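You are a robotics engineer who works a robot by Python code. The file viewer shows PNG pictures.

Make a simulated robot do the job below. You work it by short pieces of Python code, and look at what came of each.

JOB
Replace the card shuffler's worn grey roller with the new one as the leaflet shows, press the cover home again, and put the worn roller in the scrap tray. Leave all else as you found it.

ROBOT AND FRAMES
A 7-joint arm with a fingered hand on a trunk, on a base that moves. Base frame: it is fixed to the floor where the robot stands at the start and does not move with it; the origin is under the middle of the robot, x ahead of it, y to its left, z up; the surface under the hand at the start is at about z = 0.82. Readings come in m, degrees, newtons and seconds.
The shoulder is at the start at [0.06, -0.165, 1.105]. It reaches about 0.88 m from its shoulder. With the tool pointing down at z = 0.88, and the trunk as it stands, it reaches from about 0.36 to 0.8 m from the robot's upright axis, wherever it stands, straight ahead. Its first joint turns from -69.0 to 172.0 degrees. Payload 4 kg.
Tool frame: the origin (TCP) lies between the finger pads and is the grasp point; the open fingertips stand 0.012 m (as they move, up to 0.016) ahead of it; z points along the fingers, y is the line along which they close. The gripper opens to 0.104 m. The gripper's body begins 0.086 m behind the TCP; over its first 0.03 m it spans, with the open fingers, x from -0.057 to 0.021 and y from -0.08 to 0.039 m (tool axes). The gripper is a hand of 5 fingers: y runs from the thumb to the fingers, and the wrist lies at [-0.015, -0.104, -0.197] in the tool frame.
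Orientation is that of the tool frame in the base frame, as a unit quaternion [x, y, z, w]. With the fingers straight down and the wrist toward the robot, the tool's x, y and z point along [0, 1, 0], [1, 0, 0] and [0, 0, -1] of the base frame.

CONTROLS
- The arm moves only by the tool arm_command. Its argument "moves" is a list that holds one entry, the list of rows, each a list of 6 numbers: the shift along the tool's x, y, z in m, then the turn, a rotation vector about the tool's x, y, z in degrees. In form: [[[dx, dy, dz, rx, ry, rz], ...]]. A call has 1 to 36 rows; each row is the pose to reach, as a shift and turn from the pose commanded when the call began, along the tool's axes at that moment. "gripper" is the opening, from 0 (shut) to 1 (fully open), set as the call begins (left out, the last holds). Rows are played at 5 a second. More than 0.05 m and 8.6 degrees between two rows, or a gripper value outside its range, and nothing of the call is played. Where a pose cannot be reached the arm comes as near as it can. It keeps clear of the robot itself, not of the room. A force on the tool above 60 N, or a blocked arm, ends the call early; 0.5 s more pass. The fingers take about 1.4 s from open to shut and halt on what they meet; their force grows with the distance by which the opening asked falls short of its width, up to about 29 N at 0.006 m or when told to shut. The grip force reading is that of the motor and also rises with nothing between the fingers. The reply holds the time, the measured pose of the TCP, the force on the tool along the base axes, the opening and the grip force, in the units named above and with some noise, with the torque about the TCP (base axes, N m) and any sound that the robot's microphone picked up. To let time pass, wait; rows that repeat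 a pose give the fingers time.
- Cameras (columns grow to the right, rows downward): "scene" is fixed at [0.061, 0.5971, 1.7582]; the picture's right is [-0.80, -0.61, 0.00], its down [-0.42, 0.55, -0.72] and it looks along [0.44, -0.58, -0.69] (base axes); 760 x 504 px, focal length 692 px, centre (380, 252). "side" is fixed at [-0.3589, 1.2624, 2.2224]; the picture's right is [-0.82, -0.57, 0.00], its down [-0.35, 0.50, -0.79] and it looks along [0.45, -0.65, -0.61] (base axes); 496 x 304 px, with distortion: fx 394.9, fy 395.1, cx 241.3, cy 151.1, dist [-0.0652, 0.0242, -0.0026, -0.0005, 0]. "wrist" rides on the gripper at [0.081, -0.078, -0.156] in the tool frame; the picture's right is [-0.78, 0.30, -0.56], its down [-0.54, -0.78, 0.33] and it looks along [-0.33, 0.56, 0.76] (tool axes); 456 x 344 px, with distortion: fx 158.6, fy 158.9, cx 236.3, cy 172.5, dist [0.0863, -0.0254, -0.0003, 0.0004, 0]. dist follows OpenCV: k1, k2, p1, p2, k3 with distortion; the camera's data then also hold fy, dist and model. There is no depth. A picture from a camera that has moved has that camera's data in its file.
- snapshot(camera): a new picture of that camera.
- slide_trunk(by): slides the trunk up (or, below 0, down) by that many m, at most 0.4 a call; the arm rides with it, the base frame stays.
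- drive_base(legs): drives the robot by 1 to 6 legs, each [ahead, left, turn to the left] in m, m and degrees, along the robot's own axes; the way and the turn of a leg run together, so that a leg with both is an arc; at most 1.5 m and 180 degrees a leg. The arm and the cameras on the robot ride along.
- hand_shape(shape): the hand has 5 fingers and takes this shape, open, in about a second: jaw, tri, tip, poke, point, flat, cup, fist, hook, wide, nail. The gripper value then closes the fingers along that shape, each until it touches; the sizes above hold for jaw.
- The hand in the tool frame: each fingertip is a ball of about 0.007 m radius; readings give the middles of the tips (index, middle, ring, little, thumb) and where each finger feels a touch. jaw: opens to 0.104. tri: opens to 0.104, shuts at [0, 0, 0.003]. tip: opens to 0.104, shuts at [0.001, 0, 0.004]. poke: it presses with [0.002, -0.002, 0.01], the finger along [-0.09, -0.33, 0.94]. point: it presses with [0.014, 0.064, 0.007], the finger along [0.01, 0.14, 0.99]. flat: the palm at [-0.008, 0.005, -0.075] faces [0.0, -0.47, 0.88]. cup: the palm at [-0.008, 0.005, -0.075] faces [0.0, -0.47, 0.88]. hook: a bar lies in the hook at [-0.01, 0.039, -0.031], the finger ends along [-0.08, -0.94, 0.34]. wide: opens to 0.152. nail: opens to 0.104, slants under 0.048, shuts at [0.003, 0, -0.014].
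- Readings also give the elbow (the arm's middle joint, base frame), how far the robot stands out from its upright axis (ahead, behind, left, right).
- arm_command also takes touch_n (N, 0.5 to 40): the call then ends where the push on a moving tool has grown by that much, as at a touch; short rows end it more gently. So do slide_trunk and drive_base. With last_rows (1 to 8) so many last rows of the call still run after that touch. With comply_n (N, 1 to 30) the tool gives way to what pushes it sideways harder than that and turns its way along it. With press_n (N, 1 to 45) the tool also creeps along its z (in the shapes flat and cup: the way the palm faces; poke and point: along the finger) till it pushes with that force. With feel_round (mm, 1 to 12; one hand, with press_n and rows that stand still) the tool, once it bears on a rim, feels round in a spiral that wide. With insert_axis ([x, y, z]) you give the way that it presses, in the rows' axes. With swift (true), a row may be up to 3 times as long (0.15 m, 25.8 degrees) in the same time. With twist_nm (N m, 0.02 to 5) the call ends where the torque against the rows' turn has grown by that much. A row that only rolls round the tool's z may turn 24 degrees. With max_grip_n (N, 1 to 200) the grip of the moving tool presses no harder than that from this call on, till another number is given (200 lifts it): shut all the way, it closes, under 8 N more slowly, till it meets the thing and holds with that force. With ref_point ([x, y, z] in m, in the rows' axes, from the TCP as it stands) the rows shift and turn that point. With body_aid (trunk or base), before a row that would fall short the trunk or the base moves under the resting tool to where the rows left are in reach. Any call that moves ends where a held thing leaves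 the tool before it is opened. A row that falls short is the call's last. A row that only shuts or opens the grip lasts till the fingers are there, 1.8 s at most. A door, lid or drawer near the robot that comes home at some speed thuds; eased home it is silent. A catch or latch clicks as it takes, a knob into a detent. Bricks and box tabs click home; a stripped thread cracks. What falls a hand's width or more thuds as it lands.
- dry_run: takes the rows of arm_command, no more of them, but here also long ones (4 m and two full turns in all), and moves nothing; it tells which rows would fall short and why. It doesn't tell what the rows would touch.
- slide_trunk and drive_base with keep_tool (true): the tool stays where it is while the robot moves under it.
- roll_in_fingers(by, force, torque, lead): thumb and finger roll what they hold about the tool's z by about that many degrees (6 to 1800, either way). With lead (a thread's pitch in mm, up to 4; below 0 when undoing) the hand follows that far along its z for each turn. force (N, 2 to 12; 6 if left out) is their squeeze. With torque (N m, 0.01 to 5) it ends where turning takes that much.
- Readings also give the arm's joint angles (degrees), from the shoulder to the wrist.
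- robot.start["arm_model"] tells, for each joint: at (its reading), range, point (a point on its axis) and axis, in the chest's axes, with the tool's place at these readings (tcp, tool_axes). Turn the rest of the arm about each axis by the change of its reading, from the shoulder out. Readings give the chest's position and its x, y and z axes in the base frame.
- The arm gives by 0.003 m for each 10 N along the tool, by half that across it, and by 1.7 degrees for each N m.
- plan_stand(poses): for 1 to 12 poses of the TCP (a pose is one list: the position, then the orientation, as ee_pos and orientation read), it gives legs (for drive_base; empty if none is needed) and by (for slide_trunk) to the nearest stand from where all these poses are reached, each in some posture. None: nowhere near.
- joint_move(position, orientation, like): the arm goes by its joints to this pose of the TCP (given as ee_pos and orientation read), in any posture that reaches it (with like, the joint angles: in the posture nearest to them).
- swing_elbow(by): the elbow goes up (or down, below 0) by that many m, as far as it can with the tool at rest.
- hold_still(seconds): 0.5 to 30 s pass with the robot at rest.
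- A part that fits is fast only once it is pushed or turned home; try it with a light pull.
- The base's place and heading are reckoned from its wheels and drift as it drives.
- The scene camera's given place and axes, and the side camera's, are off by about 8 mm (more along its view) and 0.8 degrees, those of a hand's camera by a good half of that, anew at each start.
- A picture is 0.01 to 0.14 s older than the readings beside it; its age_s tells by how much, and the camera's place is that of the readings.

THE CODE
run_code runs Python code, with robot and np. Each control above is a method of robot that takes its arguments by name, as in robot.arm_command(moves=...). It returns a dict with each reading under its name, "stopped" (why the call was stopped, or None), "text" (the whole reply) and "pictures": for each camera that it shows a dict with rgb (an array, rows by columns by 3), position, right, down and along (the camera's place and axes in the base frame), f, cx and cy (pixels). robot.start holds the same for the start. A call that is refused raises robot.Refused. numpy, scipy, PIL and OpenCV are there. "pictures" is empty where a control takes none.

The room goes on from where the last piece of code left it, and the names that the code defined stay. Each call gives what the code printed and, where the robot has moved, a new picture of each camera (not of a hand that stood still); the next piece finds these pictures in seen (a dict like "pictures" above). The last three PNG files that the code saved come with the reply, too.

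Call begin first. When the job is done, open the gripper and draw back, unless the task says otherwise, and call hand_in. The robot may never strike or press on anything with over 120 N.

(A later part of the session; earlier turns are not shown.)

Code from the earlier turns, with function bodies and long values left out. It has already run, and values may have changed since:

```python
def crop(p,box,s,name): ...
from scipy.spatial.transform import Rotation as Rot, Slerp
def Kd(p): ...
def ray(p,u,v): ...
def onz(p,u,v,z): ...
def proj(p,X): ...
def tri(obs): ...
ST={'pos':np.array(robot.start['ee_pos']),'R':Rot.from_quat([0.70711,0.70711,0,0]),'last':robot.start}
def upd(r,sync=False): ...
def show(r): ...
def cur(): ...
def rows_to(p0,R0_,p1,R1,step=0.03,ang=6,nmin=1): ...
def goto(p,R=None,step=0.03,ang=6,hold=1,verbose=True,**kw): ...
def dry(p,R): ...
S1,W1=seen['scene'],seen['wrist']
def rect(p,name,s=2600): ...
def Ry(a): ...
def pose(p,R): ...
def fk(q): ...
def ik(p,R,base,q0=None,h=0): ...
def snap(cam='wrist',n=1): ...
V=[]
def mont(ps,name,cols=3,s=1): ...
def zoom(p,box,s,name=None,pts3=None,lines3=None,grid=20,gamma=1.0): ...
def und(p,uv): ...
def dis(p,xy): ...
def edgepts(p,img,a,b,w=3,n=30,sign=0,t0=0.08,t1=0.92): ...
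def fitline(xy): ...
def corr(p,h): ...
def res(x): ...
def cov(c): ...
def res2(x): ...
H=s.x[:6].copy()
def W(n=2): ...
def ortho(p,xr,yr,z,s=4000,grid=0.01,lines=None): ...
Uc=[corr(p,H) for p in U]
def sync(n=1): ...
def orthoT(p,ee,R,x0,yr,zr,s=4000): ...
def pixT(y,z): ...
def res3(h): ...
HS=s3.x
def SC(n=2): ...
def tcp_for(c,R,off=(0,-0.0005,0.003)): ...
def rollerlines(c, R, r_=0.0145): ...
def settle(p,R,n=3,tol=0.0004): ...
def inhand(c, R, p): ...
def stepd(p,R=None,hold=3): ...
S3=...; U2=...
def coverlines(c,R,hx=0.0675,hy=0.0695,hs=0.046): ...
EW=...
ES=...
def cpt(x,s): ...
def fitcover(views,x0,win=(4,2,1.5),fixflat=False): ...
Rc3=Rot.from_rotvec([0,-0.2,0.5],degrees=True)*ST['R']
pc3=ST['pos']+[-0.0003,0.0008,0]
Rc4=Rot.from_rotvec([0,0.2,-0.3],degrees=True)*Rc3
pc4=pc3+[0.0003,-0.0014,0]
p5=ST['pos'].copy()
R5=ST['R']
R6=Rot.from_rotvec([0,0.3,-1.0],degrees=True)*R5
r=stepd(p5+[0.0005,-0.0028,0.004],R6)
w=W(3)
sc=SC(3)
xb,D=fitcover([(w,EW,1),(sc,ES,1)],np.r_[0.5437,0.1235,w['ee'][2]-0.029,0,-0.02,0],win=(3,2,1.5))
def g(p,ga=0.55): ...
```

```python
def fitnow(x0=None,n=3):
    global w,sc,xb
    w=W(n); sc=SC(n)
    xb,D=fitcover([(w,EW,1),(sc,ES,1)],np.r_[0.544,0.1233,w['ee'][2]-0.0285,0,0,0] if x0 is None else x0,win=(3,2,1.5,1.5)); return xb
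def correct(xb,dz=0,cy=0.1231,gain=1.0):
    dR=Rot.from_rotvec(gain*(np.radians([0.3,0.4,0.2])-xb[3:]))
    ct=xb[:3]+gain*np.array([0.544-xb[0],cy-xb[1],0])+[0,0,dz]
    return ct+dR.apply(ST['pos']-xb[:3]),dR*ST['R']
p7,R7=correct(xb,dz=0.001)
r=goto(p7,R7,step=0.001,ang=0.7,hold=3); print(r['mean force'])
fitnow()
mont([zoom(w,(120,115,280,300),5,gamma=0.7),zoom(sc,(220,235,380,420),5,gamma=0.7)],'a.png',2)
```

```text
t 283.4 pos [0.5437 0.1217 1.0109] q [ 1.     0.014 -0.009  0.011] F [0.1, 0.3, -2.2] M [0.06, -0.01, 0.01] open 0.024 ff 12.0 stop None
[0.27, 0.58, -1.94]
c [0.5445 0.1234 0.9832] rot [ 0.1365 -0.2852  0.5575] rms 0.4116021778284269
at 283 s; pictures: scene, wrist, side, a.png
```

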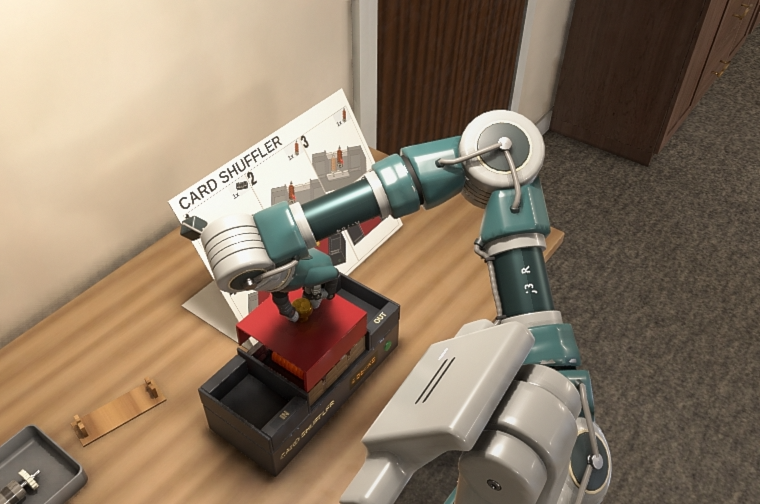

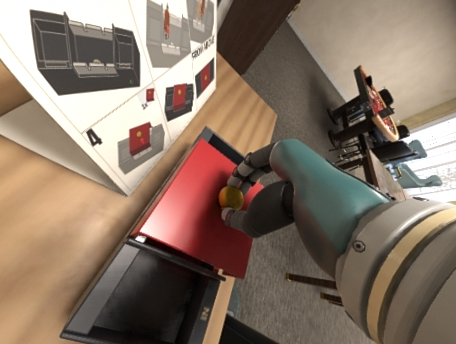

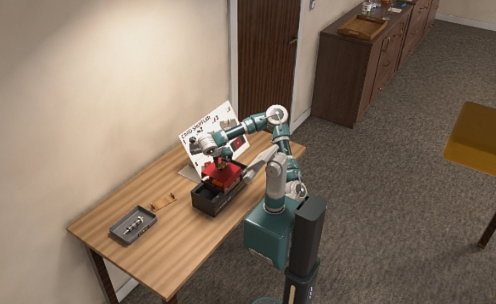

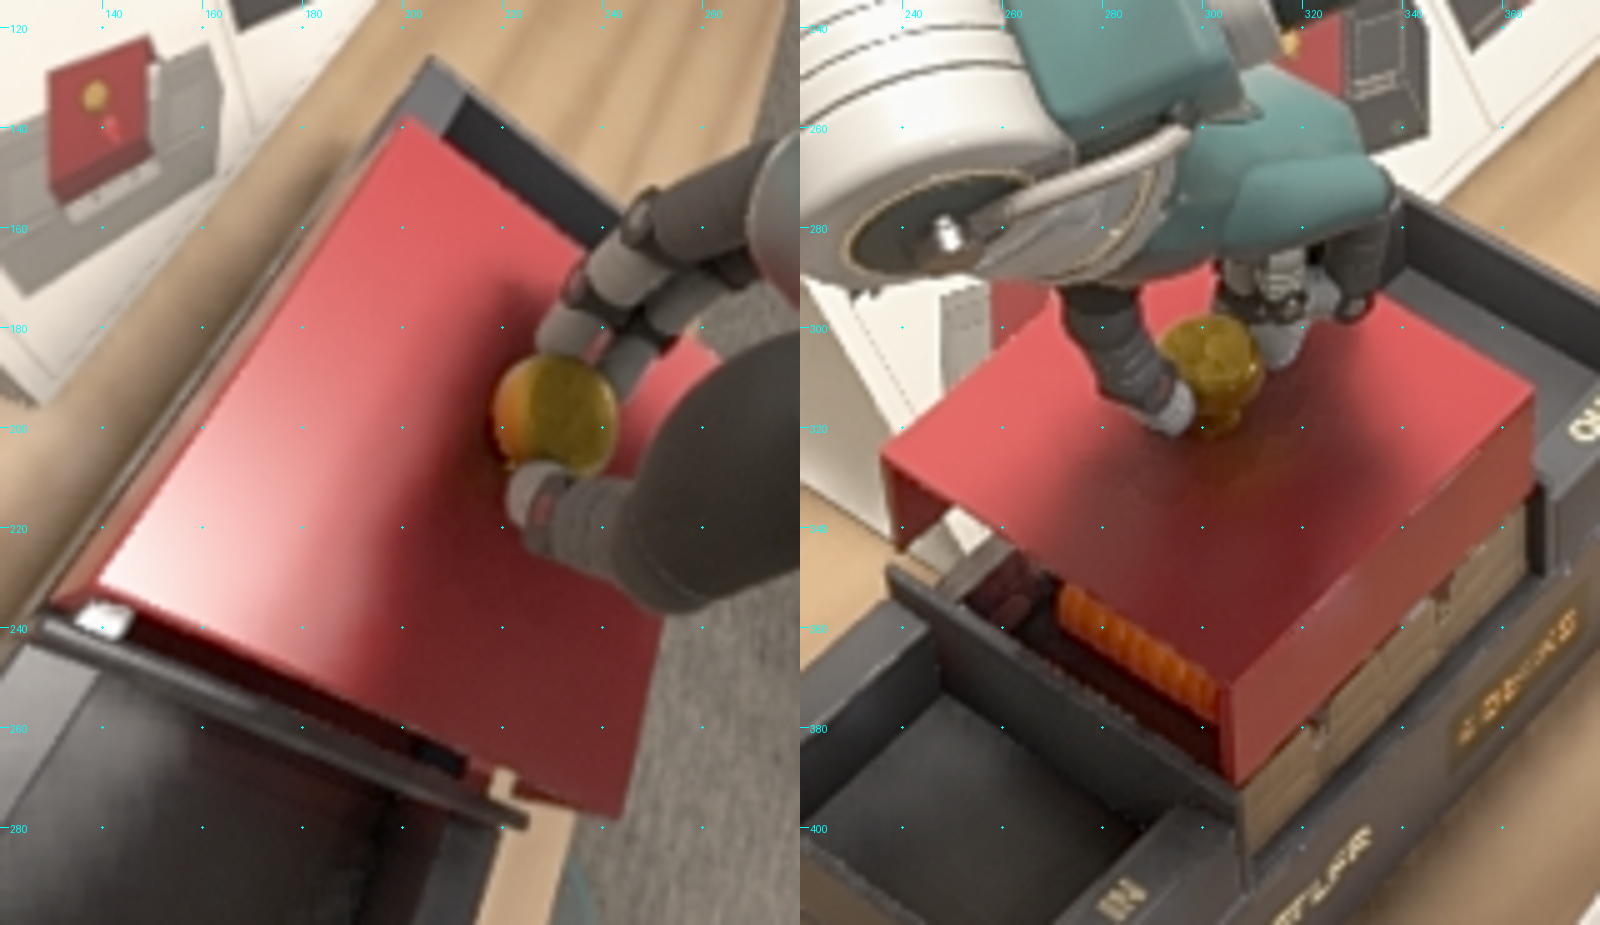

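```python
R8=Rot.from_rotvec([0,0.3,-0.4],degrees=True)*R7; p8=p7+[-0.0003,-0.0005,0]
r=goto(p8+[0,0,-0.010],R8,step=0.001,touch_n=2.5,hold=3); print(r.get('mean force'))
fitnow()
mont([zoom(w,(120,115,280,300),5,gamma=0.7),zoom(sc,(220,235,380,420),5,gamma=0.7)],'a.png',2)
```

```text
t 286.2 pos [0.5436 0.1214 1.0036] q [ 1.     0.011 -0.013  0.01 ] F [0.7, 1.3, -1.8] M [0.06, -0.02, 0.03] open 0.0238 ff 12.1 stop stopped in row 11: the force on the tool changed by as much as was asked; the commanded pose now lies on the row's line, as far along as the tool got
None
c [0.5444 0.1217 0.9732] rot [ 0.705  -1.974   0.7377] rms 0.4983703784958072
at 286 s; pictures: scene, wrist, side, a.png
```

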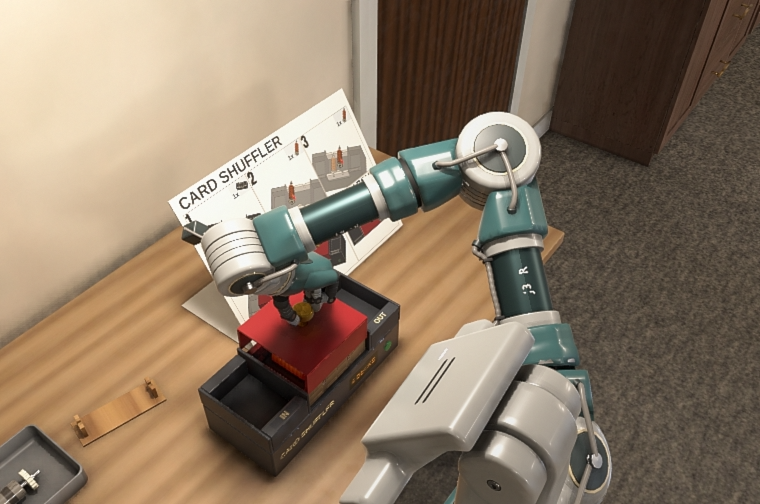

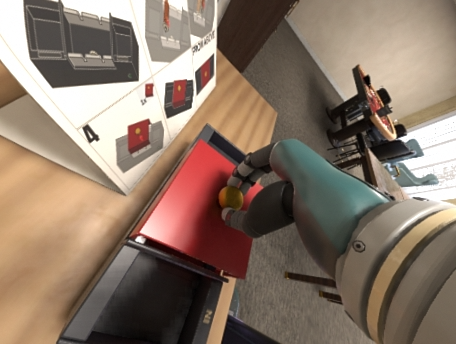

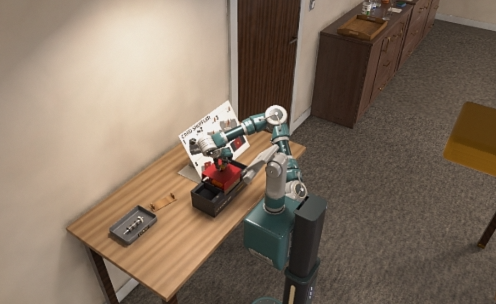

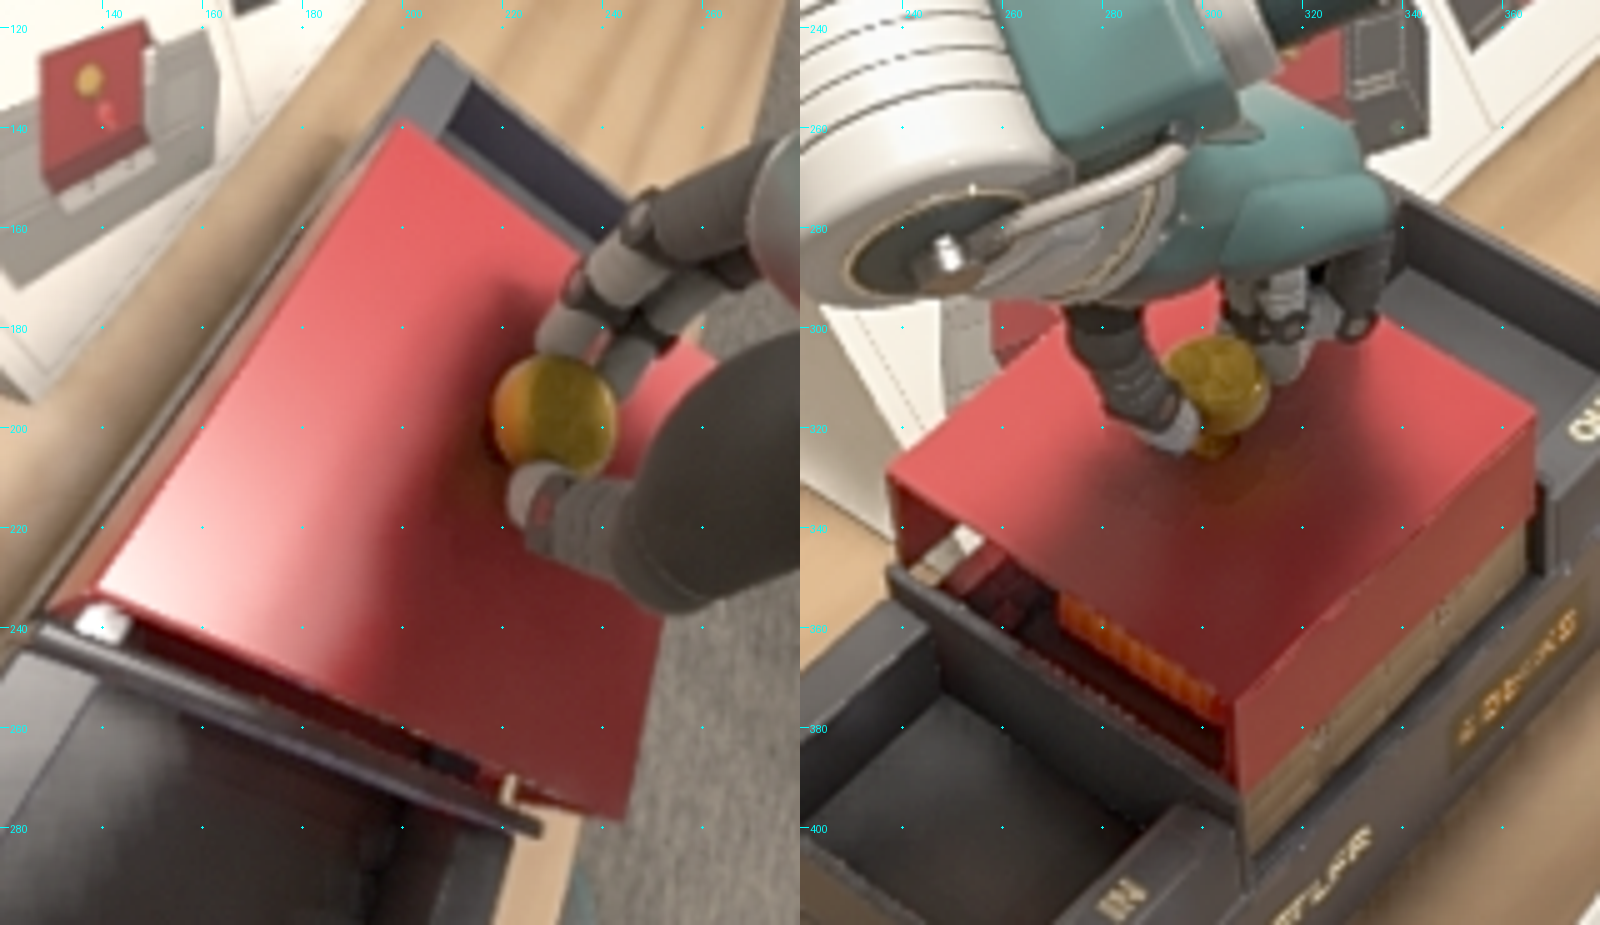

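```python
dR=Rot.from_rotvec([0,1.3,-0.2],degrees=True)
p9=xb[:3]+[-0.0005,0.0008,0.0005]+dR.apply(ST['pos']-xb[:3]); R9=dR*ST['R']
r=stepd(p9,R9)
fitnow(n=2)
pp=p9.copy()
for i in range(8):
    pp[2]-=0.0015
    r=stepd(pp.copy())
    F=np.array(r['mean force'])
    if abs(F[1])>1.0: pp[1]+=np.sign(F[1])*0.0004
    if abs(F[0])>1.0: pp[0]+=np.sign(F[0])*0.0004
    if F[2]>0.5 or np.linalg.norm(F)>5: break
fitnow()
mont([zoom(w,(120,115,280,300),5,gamma=0.7),zoom(sc,(220,235,380,420),5,gamma=0.7)],'a.png',2)
```

```text
[0.5438 0.1222 1.0041] -> [0.5433 0.121  1.0037] F [0.35, 0.56, -2.0] M [0.05, 0.0, 0.11] 0.0238 None None
c [0.5448 0.1225 0.9746] rot [ 0.6205  0.3202 -0.3509] rms 0.5129401979622139
[0.5438 0.1222 1.0026] -> [0.5432 0.1212 1.0002] F [0.25, 0.73, -1.8] M [0.02, 0.01, 0.05] 0.024 None None
[0.5438 0.1222 1.0011] -> [0.5439 0.122  0.9998] F [-0.13, 1.28, -1.65] M [-0.02, -0.02, 0.03] 0.0241 None None
[0.5438 0.1226 0.9996] -> [0.5428 0.1223 0.9993] F [-0.17, 0.78, -1.85] M [-0.01, 0.02, 0.03] 0.0241 None None
[0.5438 0.1226 0.9981] -> [0.5446 0.1212 0.9982] F [-0.32, 0.49, -1.74] M [0.04, -0.01, 0.05] 0.0241 None None
[0.5438 0.1226 0.9966] -> [0.5434 0.1216 0.9969] F [-0.41, 0.7, -2.18] M [0.07, -0.01, 0.04] 0.0241 None None
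[0.5438 0.1226 0.9951] -> [0.5448 0.1215 0.9938] F [-0.48, 0.55, -1.75] M [0.02, -0.01, 0.02] 0.0241 None None
[0.5438 0.1226 0.9936] -> [0.5449 0.122  0.9912] F [-0.44, 0.8, -2.31] M [0.05, 0.01, 0.06] 0.0241 None None
[0.5438 0.1226 0.9921] -> [0.5445 0.1219 0.9898] F [-0.27, 0.88, -1.62] M [0.02, -0.02, 0.07] 0.0241 None None
c [0.5439 0.1229 0.9622] rot [ 0.5582  1.3176 -0.2227] rms 0.5746041173051754
at 294 s; pictures: scene, wrist, side, a.png
```

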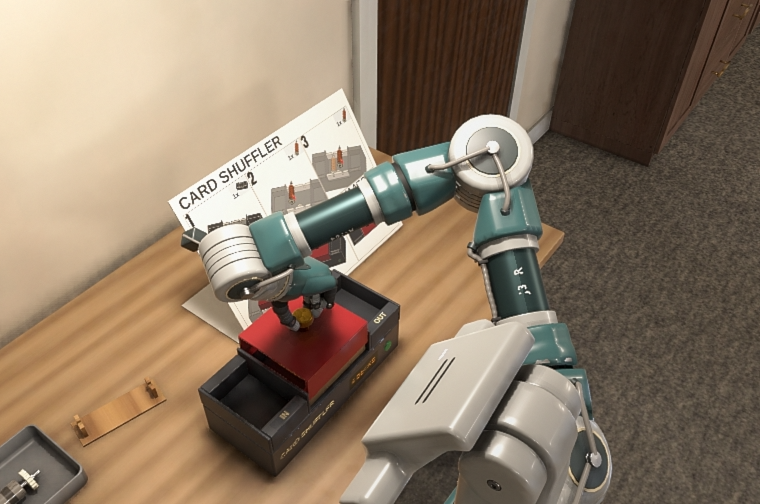

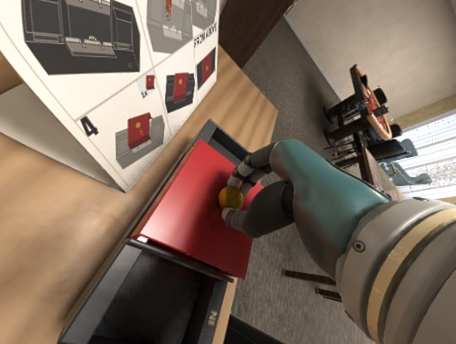

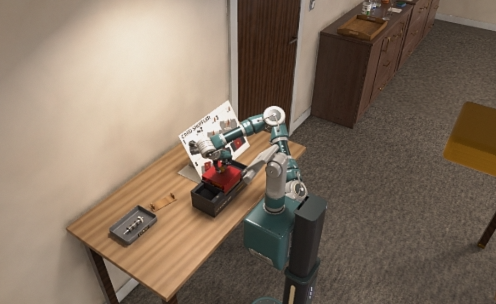

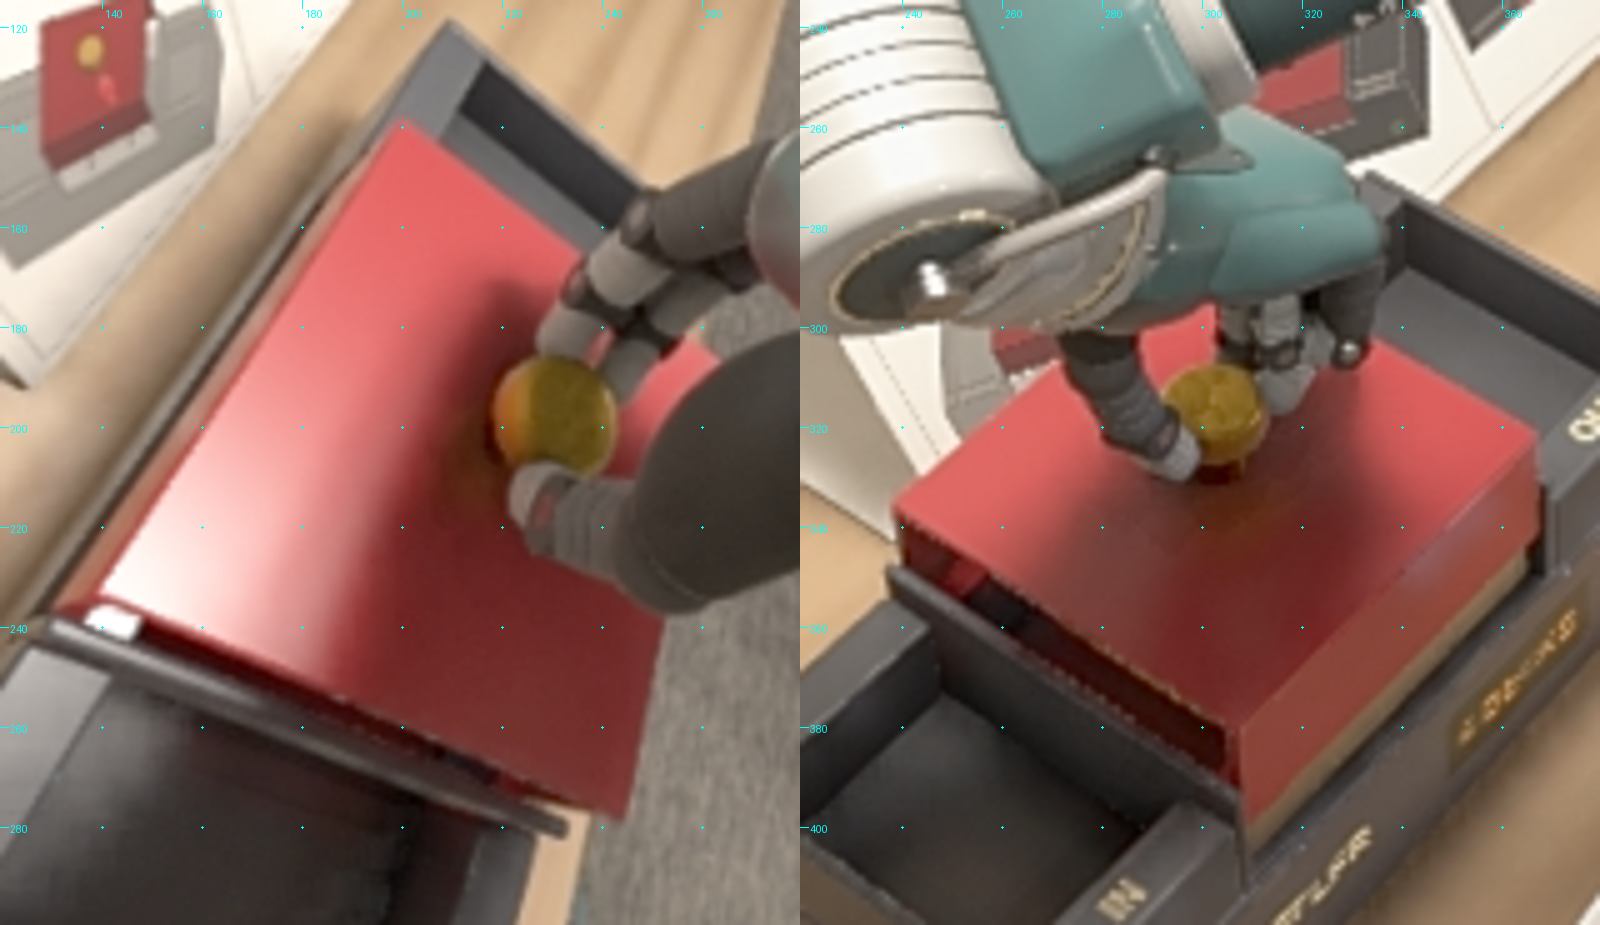

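```python
R10=Rot.from_rotvec([0,-0.6,0.3],degrees=True)*ST['R']; pp+=[-0.0002,0.0005,0]
for i in range(22):
    pp[2]-=0.0015
    r=stepd(pp.copy(),R10)
    F=np.array(r['mean force'])
    if abs(F[1])>1.0: pp[1]+=np.sign(F[1])*0.0003
    if abs(F[0])>1.0: pp[0]+=np.sign(F[0])*0.0003
    if F[2]>2.5 or np.linalg.norm(F)>6: break
fitnow()
mont([zoom(w,(120,115,280,300),5,gamma=0.7),zoom(sc,(220,235,380,420),5,gamma=0.7)],'a.png',2)
```

```text
[0.5436 0.1231 0.9906] -> [0.5439 0.1215 0.9898] F [-0.02, 0.59, -1.69] M [0.03, 0.01, 0.03] 0.0241 None None
[0.5436 0.1231 0.9891] -> [0.5433 0.1228 0.9876] F [0.22, 0.58, -1.87] M [0.05, -0.01, 0.03] 0.0241 None None
[0.5436 0.1231 0.9876] -> [0.543  0.1223 0.9871] F [-0.33, 0.37, -1.9] M [0.04, 0.02, 0.07] 0.0241 None None
[0.5436 0.1231 0.9861] -> [0.5436 0.1215 0.9848] F [-0.13, 0.81, -1.71] M [0.01, -0.01, 0.06] 0.0241 None None
[0.5436 0.1231 0.9846] -> [0.544  0.1221 0.9852] F [-0.06, 1.03, -1.52] M [0.01, -0.01, 0.02] 0.0234 None None
[0.5436 0.1234 0.9831] -> [0.5447 0.1223 0.9823] F [-0.3, 0.22, -1.98] M [0.02, 0.0, 0.05] 0.023 None None
[0.5436 0.1234 0.9816] -> [0.5435 0.1232 0.9807] F [-0.55, -0.13, -1.83] M [0.01, -0.03, 0.02] 0.023 None None
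[0.5436 0.1234 0.9801] -> [0.5436 0.123  0.9793] F [-0.34, 0.54, -1.81] M [0.01, 0.02, 0.04] 0.023 None None
[0.5436 0.1234 0.9786] -> [0.5452 0.1224 0.9779] F [-0.14, 0.81, -1.78] M [0.02, 0.0, 0.04] 0.0229 None None
[0.5436 0.1234 0.9771] -> [0.5446 0.1223 0.9769] F [0.09, -0.24, -1.71] M [0.0, -0.03, 0.03] 0.0244 None None
[0.5436 0.1234 0.9756] -> [0.5449 0.121  0.9755] F [0.11, 0.34, -1.59] M [0.01, -0.02, -0.01] 0.0247 None None
[0.5436 0.1234 0.9741] -> [0.5435 0.1217 0.9735] F [0.23, 0.15, -2.09] M [0.02, -0.01, 0.04] 0.0247 None None
[0.5436 0.1234 0.9726] -> [0.5441 0.1228 0.9713] F [0.2, -0.2, -1.94] M [-0.04, -0.02, 0.0] 0.0247 None None
[0.5436 0.1234 0.9711] -> [0.5442 0.122  0.9698] F [0.1, 0.86, -1.74] M [0.01, -0.01, 0.05] 0.0232 None None
[0.5436 0.1234 0.9696] -> [0.5448 0.1218 0.9699] F [0.17, 1.07, -1.73] M [0.04, 0.01, 0.03] 0.023 None None
[0.5436 0.1237 0.9681] -> [0.5432 0.1221 0.967 ] F [0.08, 0.55, -1.47] M [-0.01, -0.03, 0.08] 0.0227 None None
[0.5436 0.1237 0.9666] -> [0.5434 0.1222 0.9665] F [-1.16, 0.37, 2.24] M [0.0, 0.02, 0.05] 0.0228 None None
[0.5433 0.1237 0.9651] -> [0.5447 0.1238 0.9675] F [-1.74, 2.34, 5.49] M [0.01, 0.0, 0.02] 0.023 snap None
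c [0.5436 0.123  0.9369] rot [0.8683 1.0504 0.2555] rms 0.4365420741295095
at 311 s; pictures: scene, wrist, side, a.png
```

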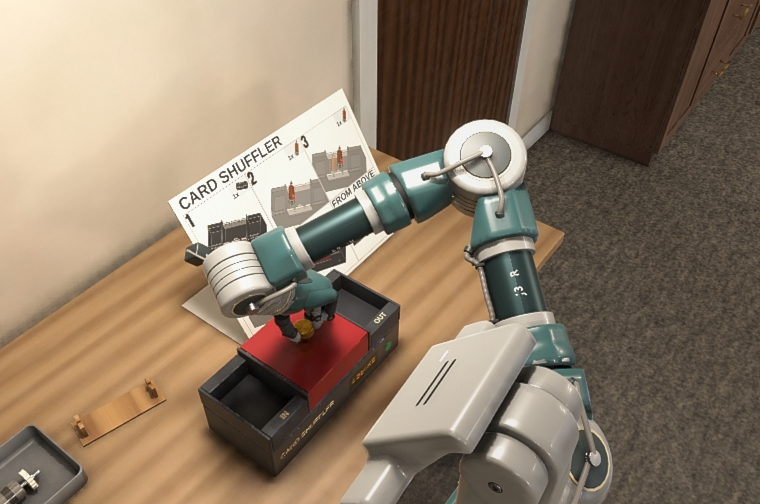

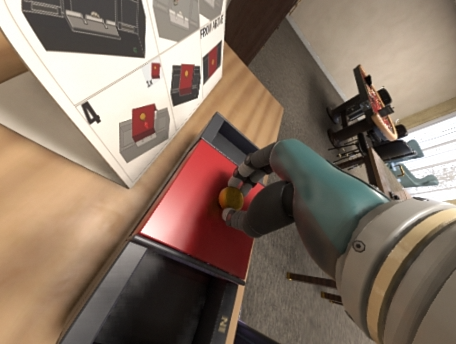

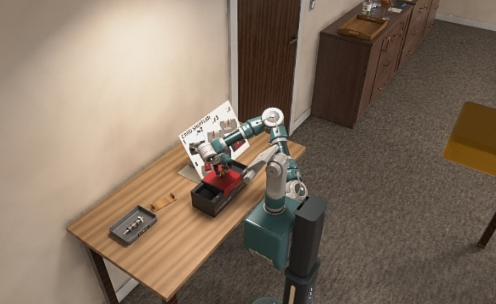

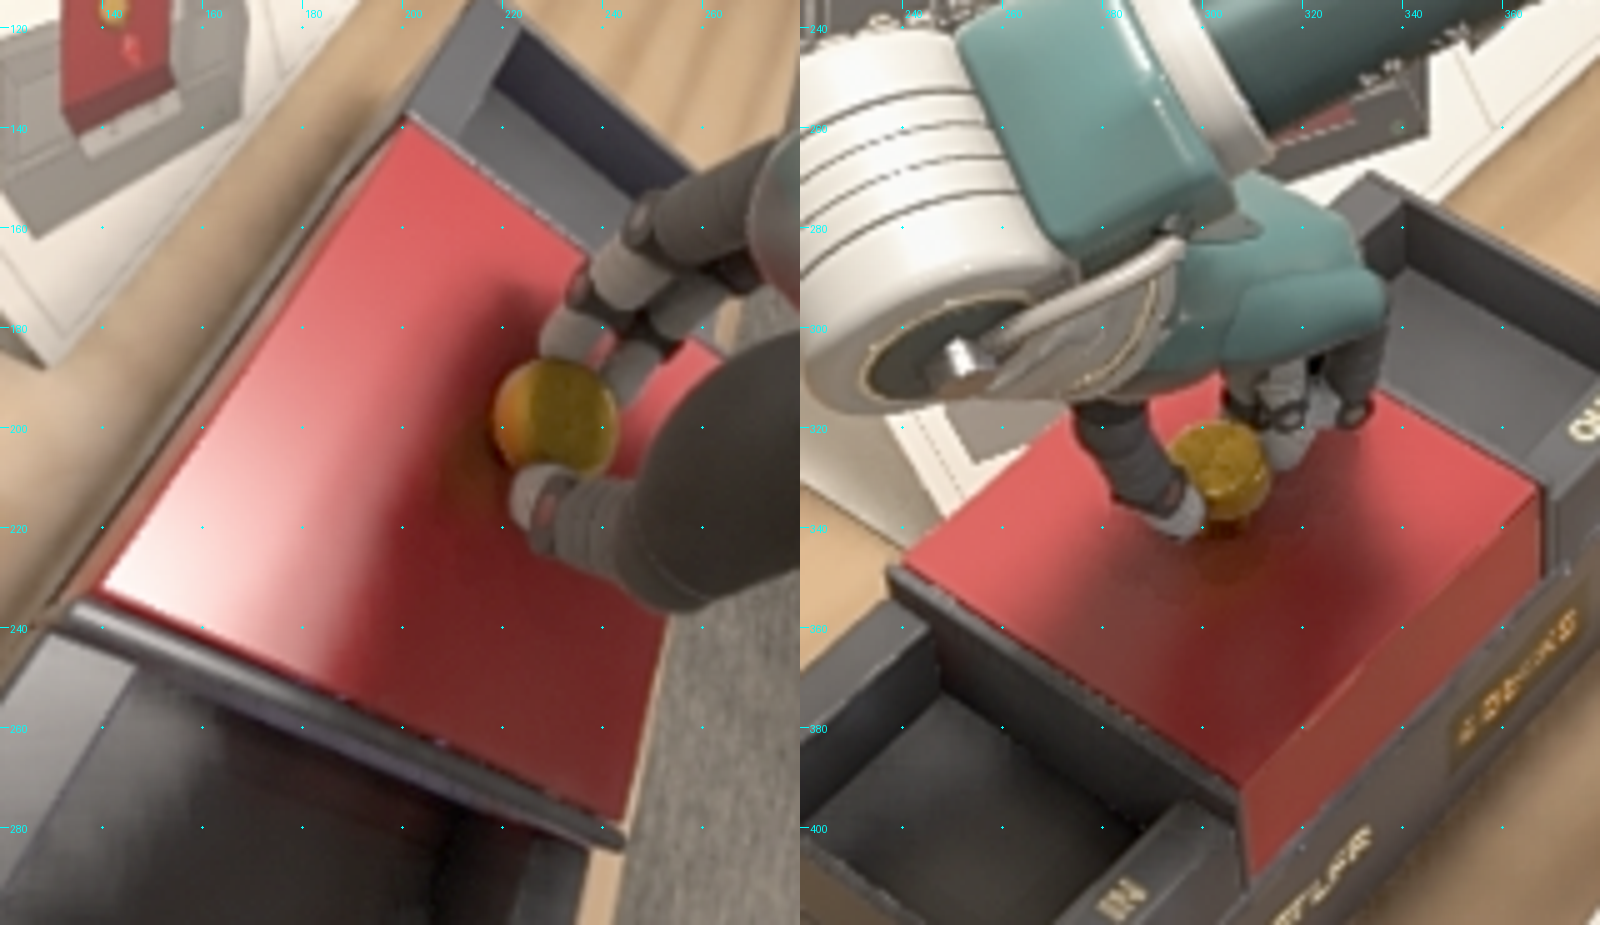

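```python
for i in range(8):
    pp[2]+=0.0007
    r=stepd(pp.copy())
    if r['mean force'][2]<-2.9: break
for i in range(8):
    pp[2]-=0.0008
    r=stepd(pp.copy())
    if r['mean force'][2]>4: break
r=stepd(pp+[0,0,0.0012])
r=goto(ST['pos'],gripper=0.6,hold=6); print(r.get('heard'))
r=goto(ST['pos']+[0,0,0.06],step=0.008,hold=1); print(r.get('heard'))
r=goto([0.50,-0.05,1.10],Ry(-60),step=0.025,gripper=1.0,hold=2); print(r.get('heard'))
sc=SC(3)
mont([zoom(S1,(190,260,410,480),4,grid=0),zoom(sc,(190,260,410,480),4,grid=0)],'a.png',2)
```

```text
[0.543  0.124  0.9658] -> [0.5446 0.1237 0.9677] F [-0.85, 1.88, 4.22] M [0.03, 0.0, 0.01] 0.023 None None
[0.543  0.124  0.9665] -> [0.5447 0.1238 0.9677] F [-1.39, 1.77, 4.0] M [0.01, -0.04, 0.04] 0.023 None None
[0.543  0.124  0.9672] -> [0.5445 0.1237 0.9679] F [0.06, 1.93, 2.18] M [0.04, 0.04, -0.04] 0.0227 None None
[0.543  0.124  0.9679] -> [0.5446 0.1237 0.9679] F [-0.78, 1.99, 2.15] M [0.01, 0.0, 0.04] 0.0227 None None
[0.543  0.124  0.9686] -> [0.5447 0.1226 0.9682] F [-1.6, 1.57, -0.15] M [0.02, 0.01, 0.03] 0.0226 None None
[0.543  0.124  0.9693] -> [0.5447 0.1226 0.9685] F [-1.75, 1.22, -3.18] M [0.04, 0.03, 0.02] 0.0224 None None
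[0.543  0.124  0.9685] -> [0.5443 0.1222 0.9682] F [-0.63, 2.38, -1.95] M [0.0, 0.0, -0.03] 0.023 None None
[0.543  0.124  0.9677] -> [0.5444 0.1223 0.968 ] F [-1.76, 2.23, -0.02] M [-0.01, 0.02, 0.04] 0.0232 None None
[0.543  0.124  0.9669] -> [0.5444 0.1224 0.9679] F [-2.1, 1.45, 1.67] M [-0.04, -0.01, -0.01] 0.0236 None None
[0.543  0.124  0.9661] -> [0.5444 0.1224 0.9677] F [-2.22, 1.12, 3.53] M [-0.01, 0.02, -0.02] 0.0239 None None
[0.543  0.124  0.9653] -> [0.544  0.124  0.9671] F [-2.65, 0.8, 5.59] M [0.01, 0.01, 0.04] 0.024 None None
[0.543  0.124  0.9665] -> [0.544  0.124  0.9672] F [-3.06, 0.56, 4.32] M [0.0, 0.01, 0.01] 0.0239 None None
t 325.7 pos [0.5433 0.1227 0.9688] q [ 1.     0.01  -0.018  0.012] F [-0.6, -0.5, 0.3] M [-0.01, -0.03, 0.03] open 0.0616 ff 0.0 stop None
None
t 327.8 pos [0.5448 0.1235 1.0268] q [ 1.     0.012 -0.016  0.011] F [0.0, -0.7, 0.8] M [-0.01, -0.01, 0.03] open 0.0616 ff 0.0 stop None
None
t 329.9 pos [ 0.5016 -0.0497  1.0987] q [0.966 0.258 0.001 0.004] F [-0.8, 0.2, 0.4] M [-0.02, -0.02, -0.02] open 0.0992 ff 0.1 stop None
None
at 330 s; pictures: scene, wrist, side, a.png
```

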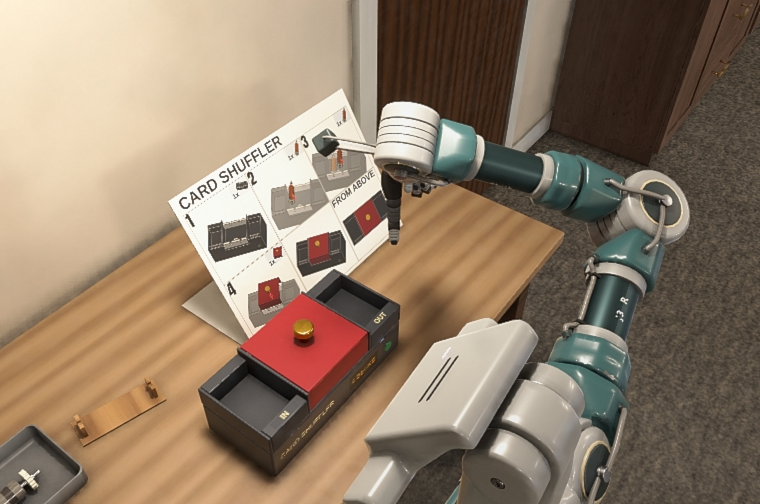

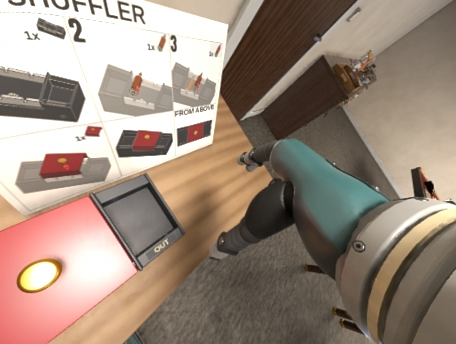

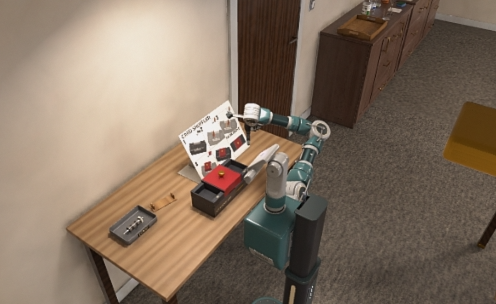

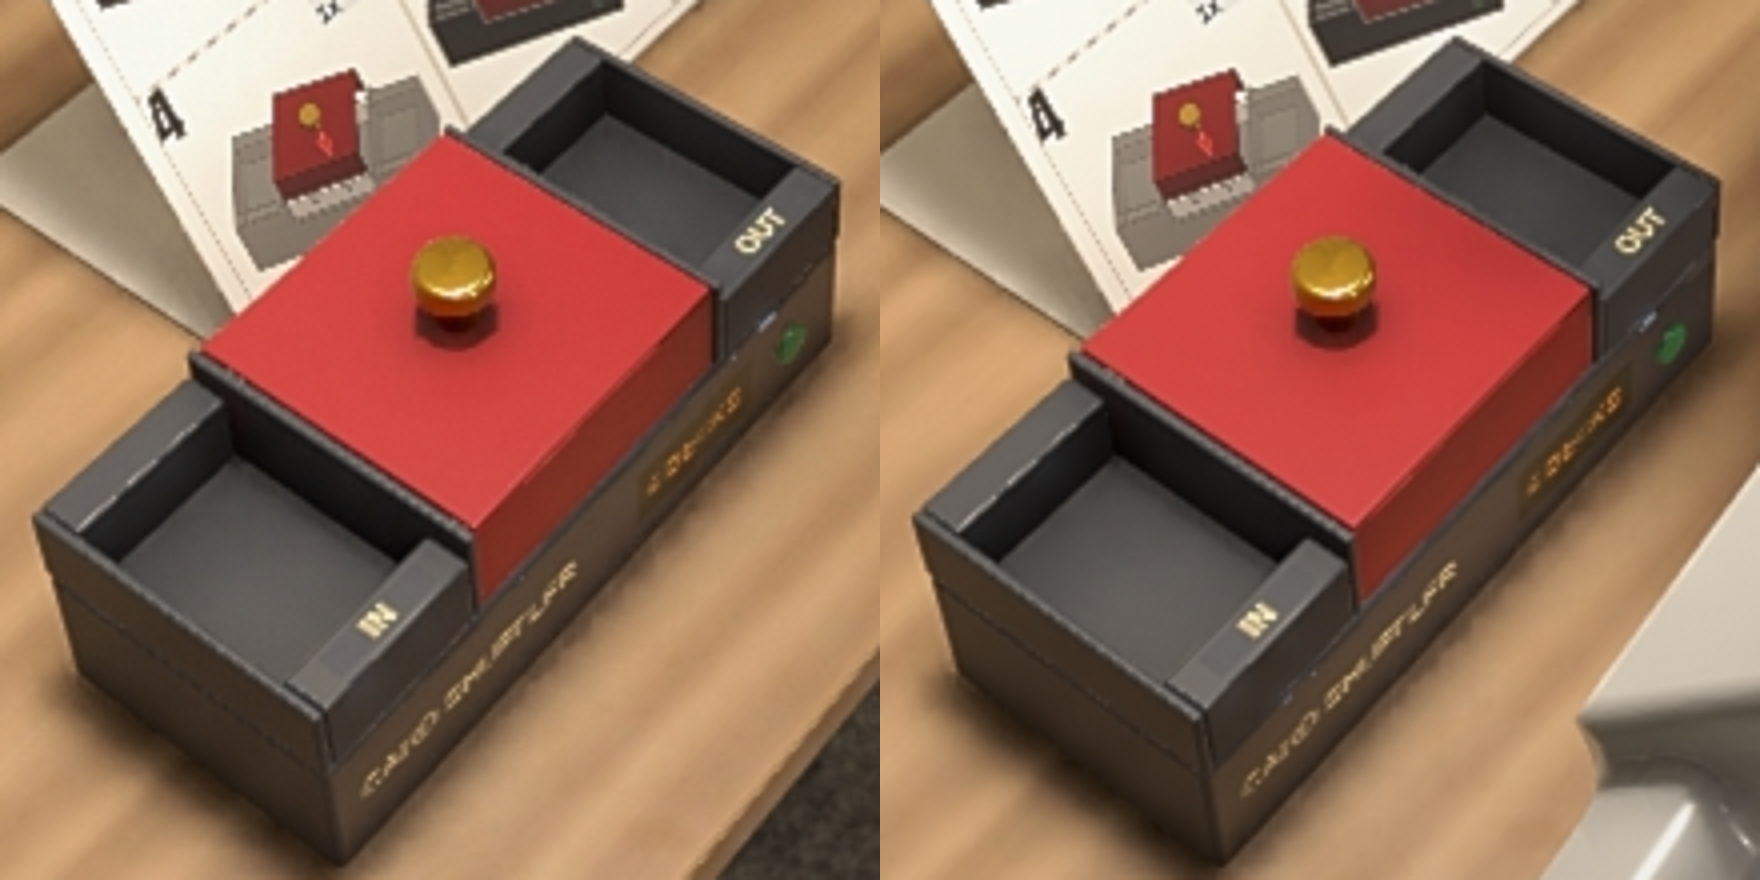

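Request:
hand_in()

```text
Handed in.
```

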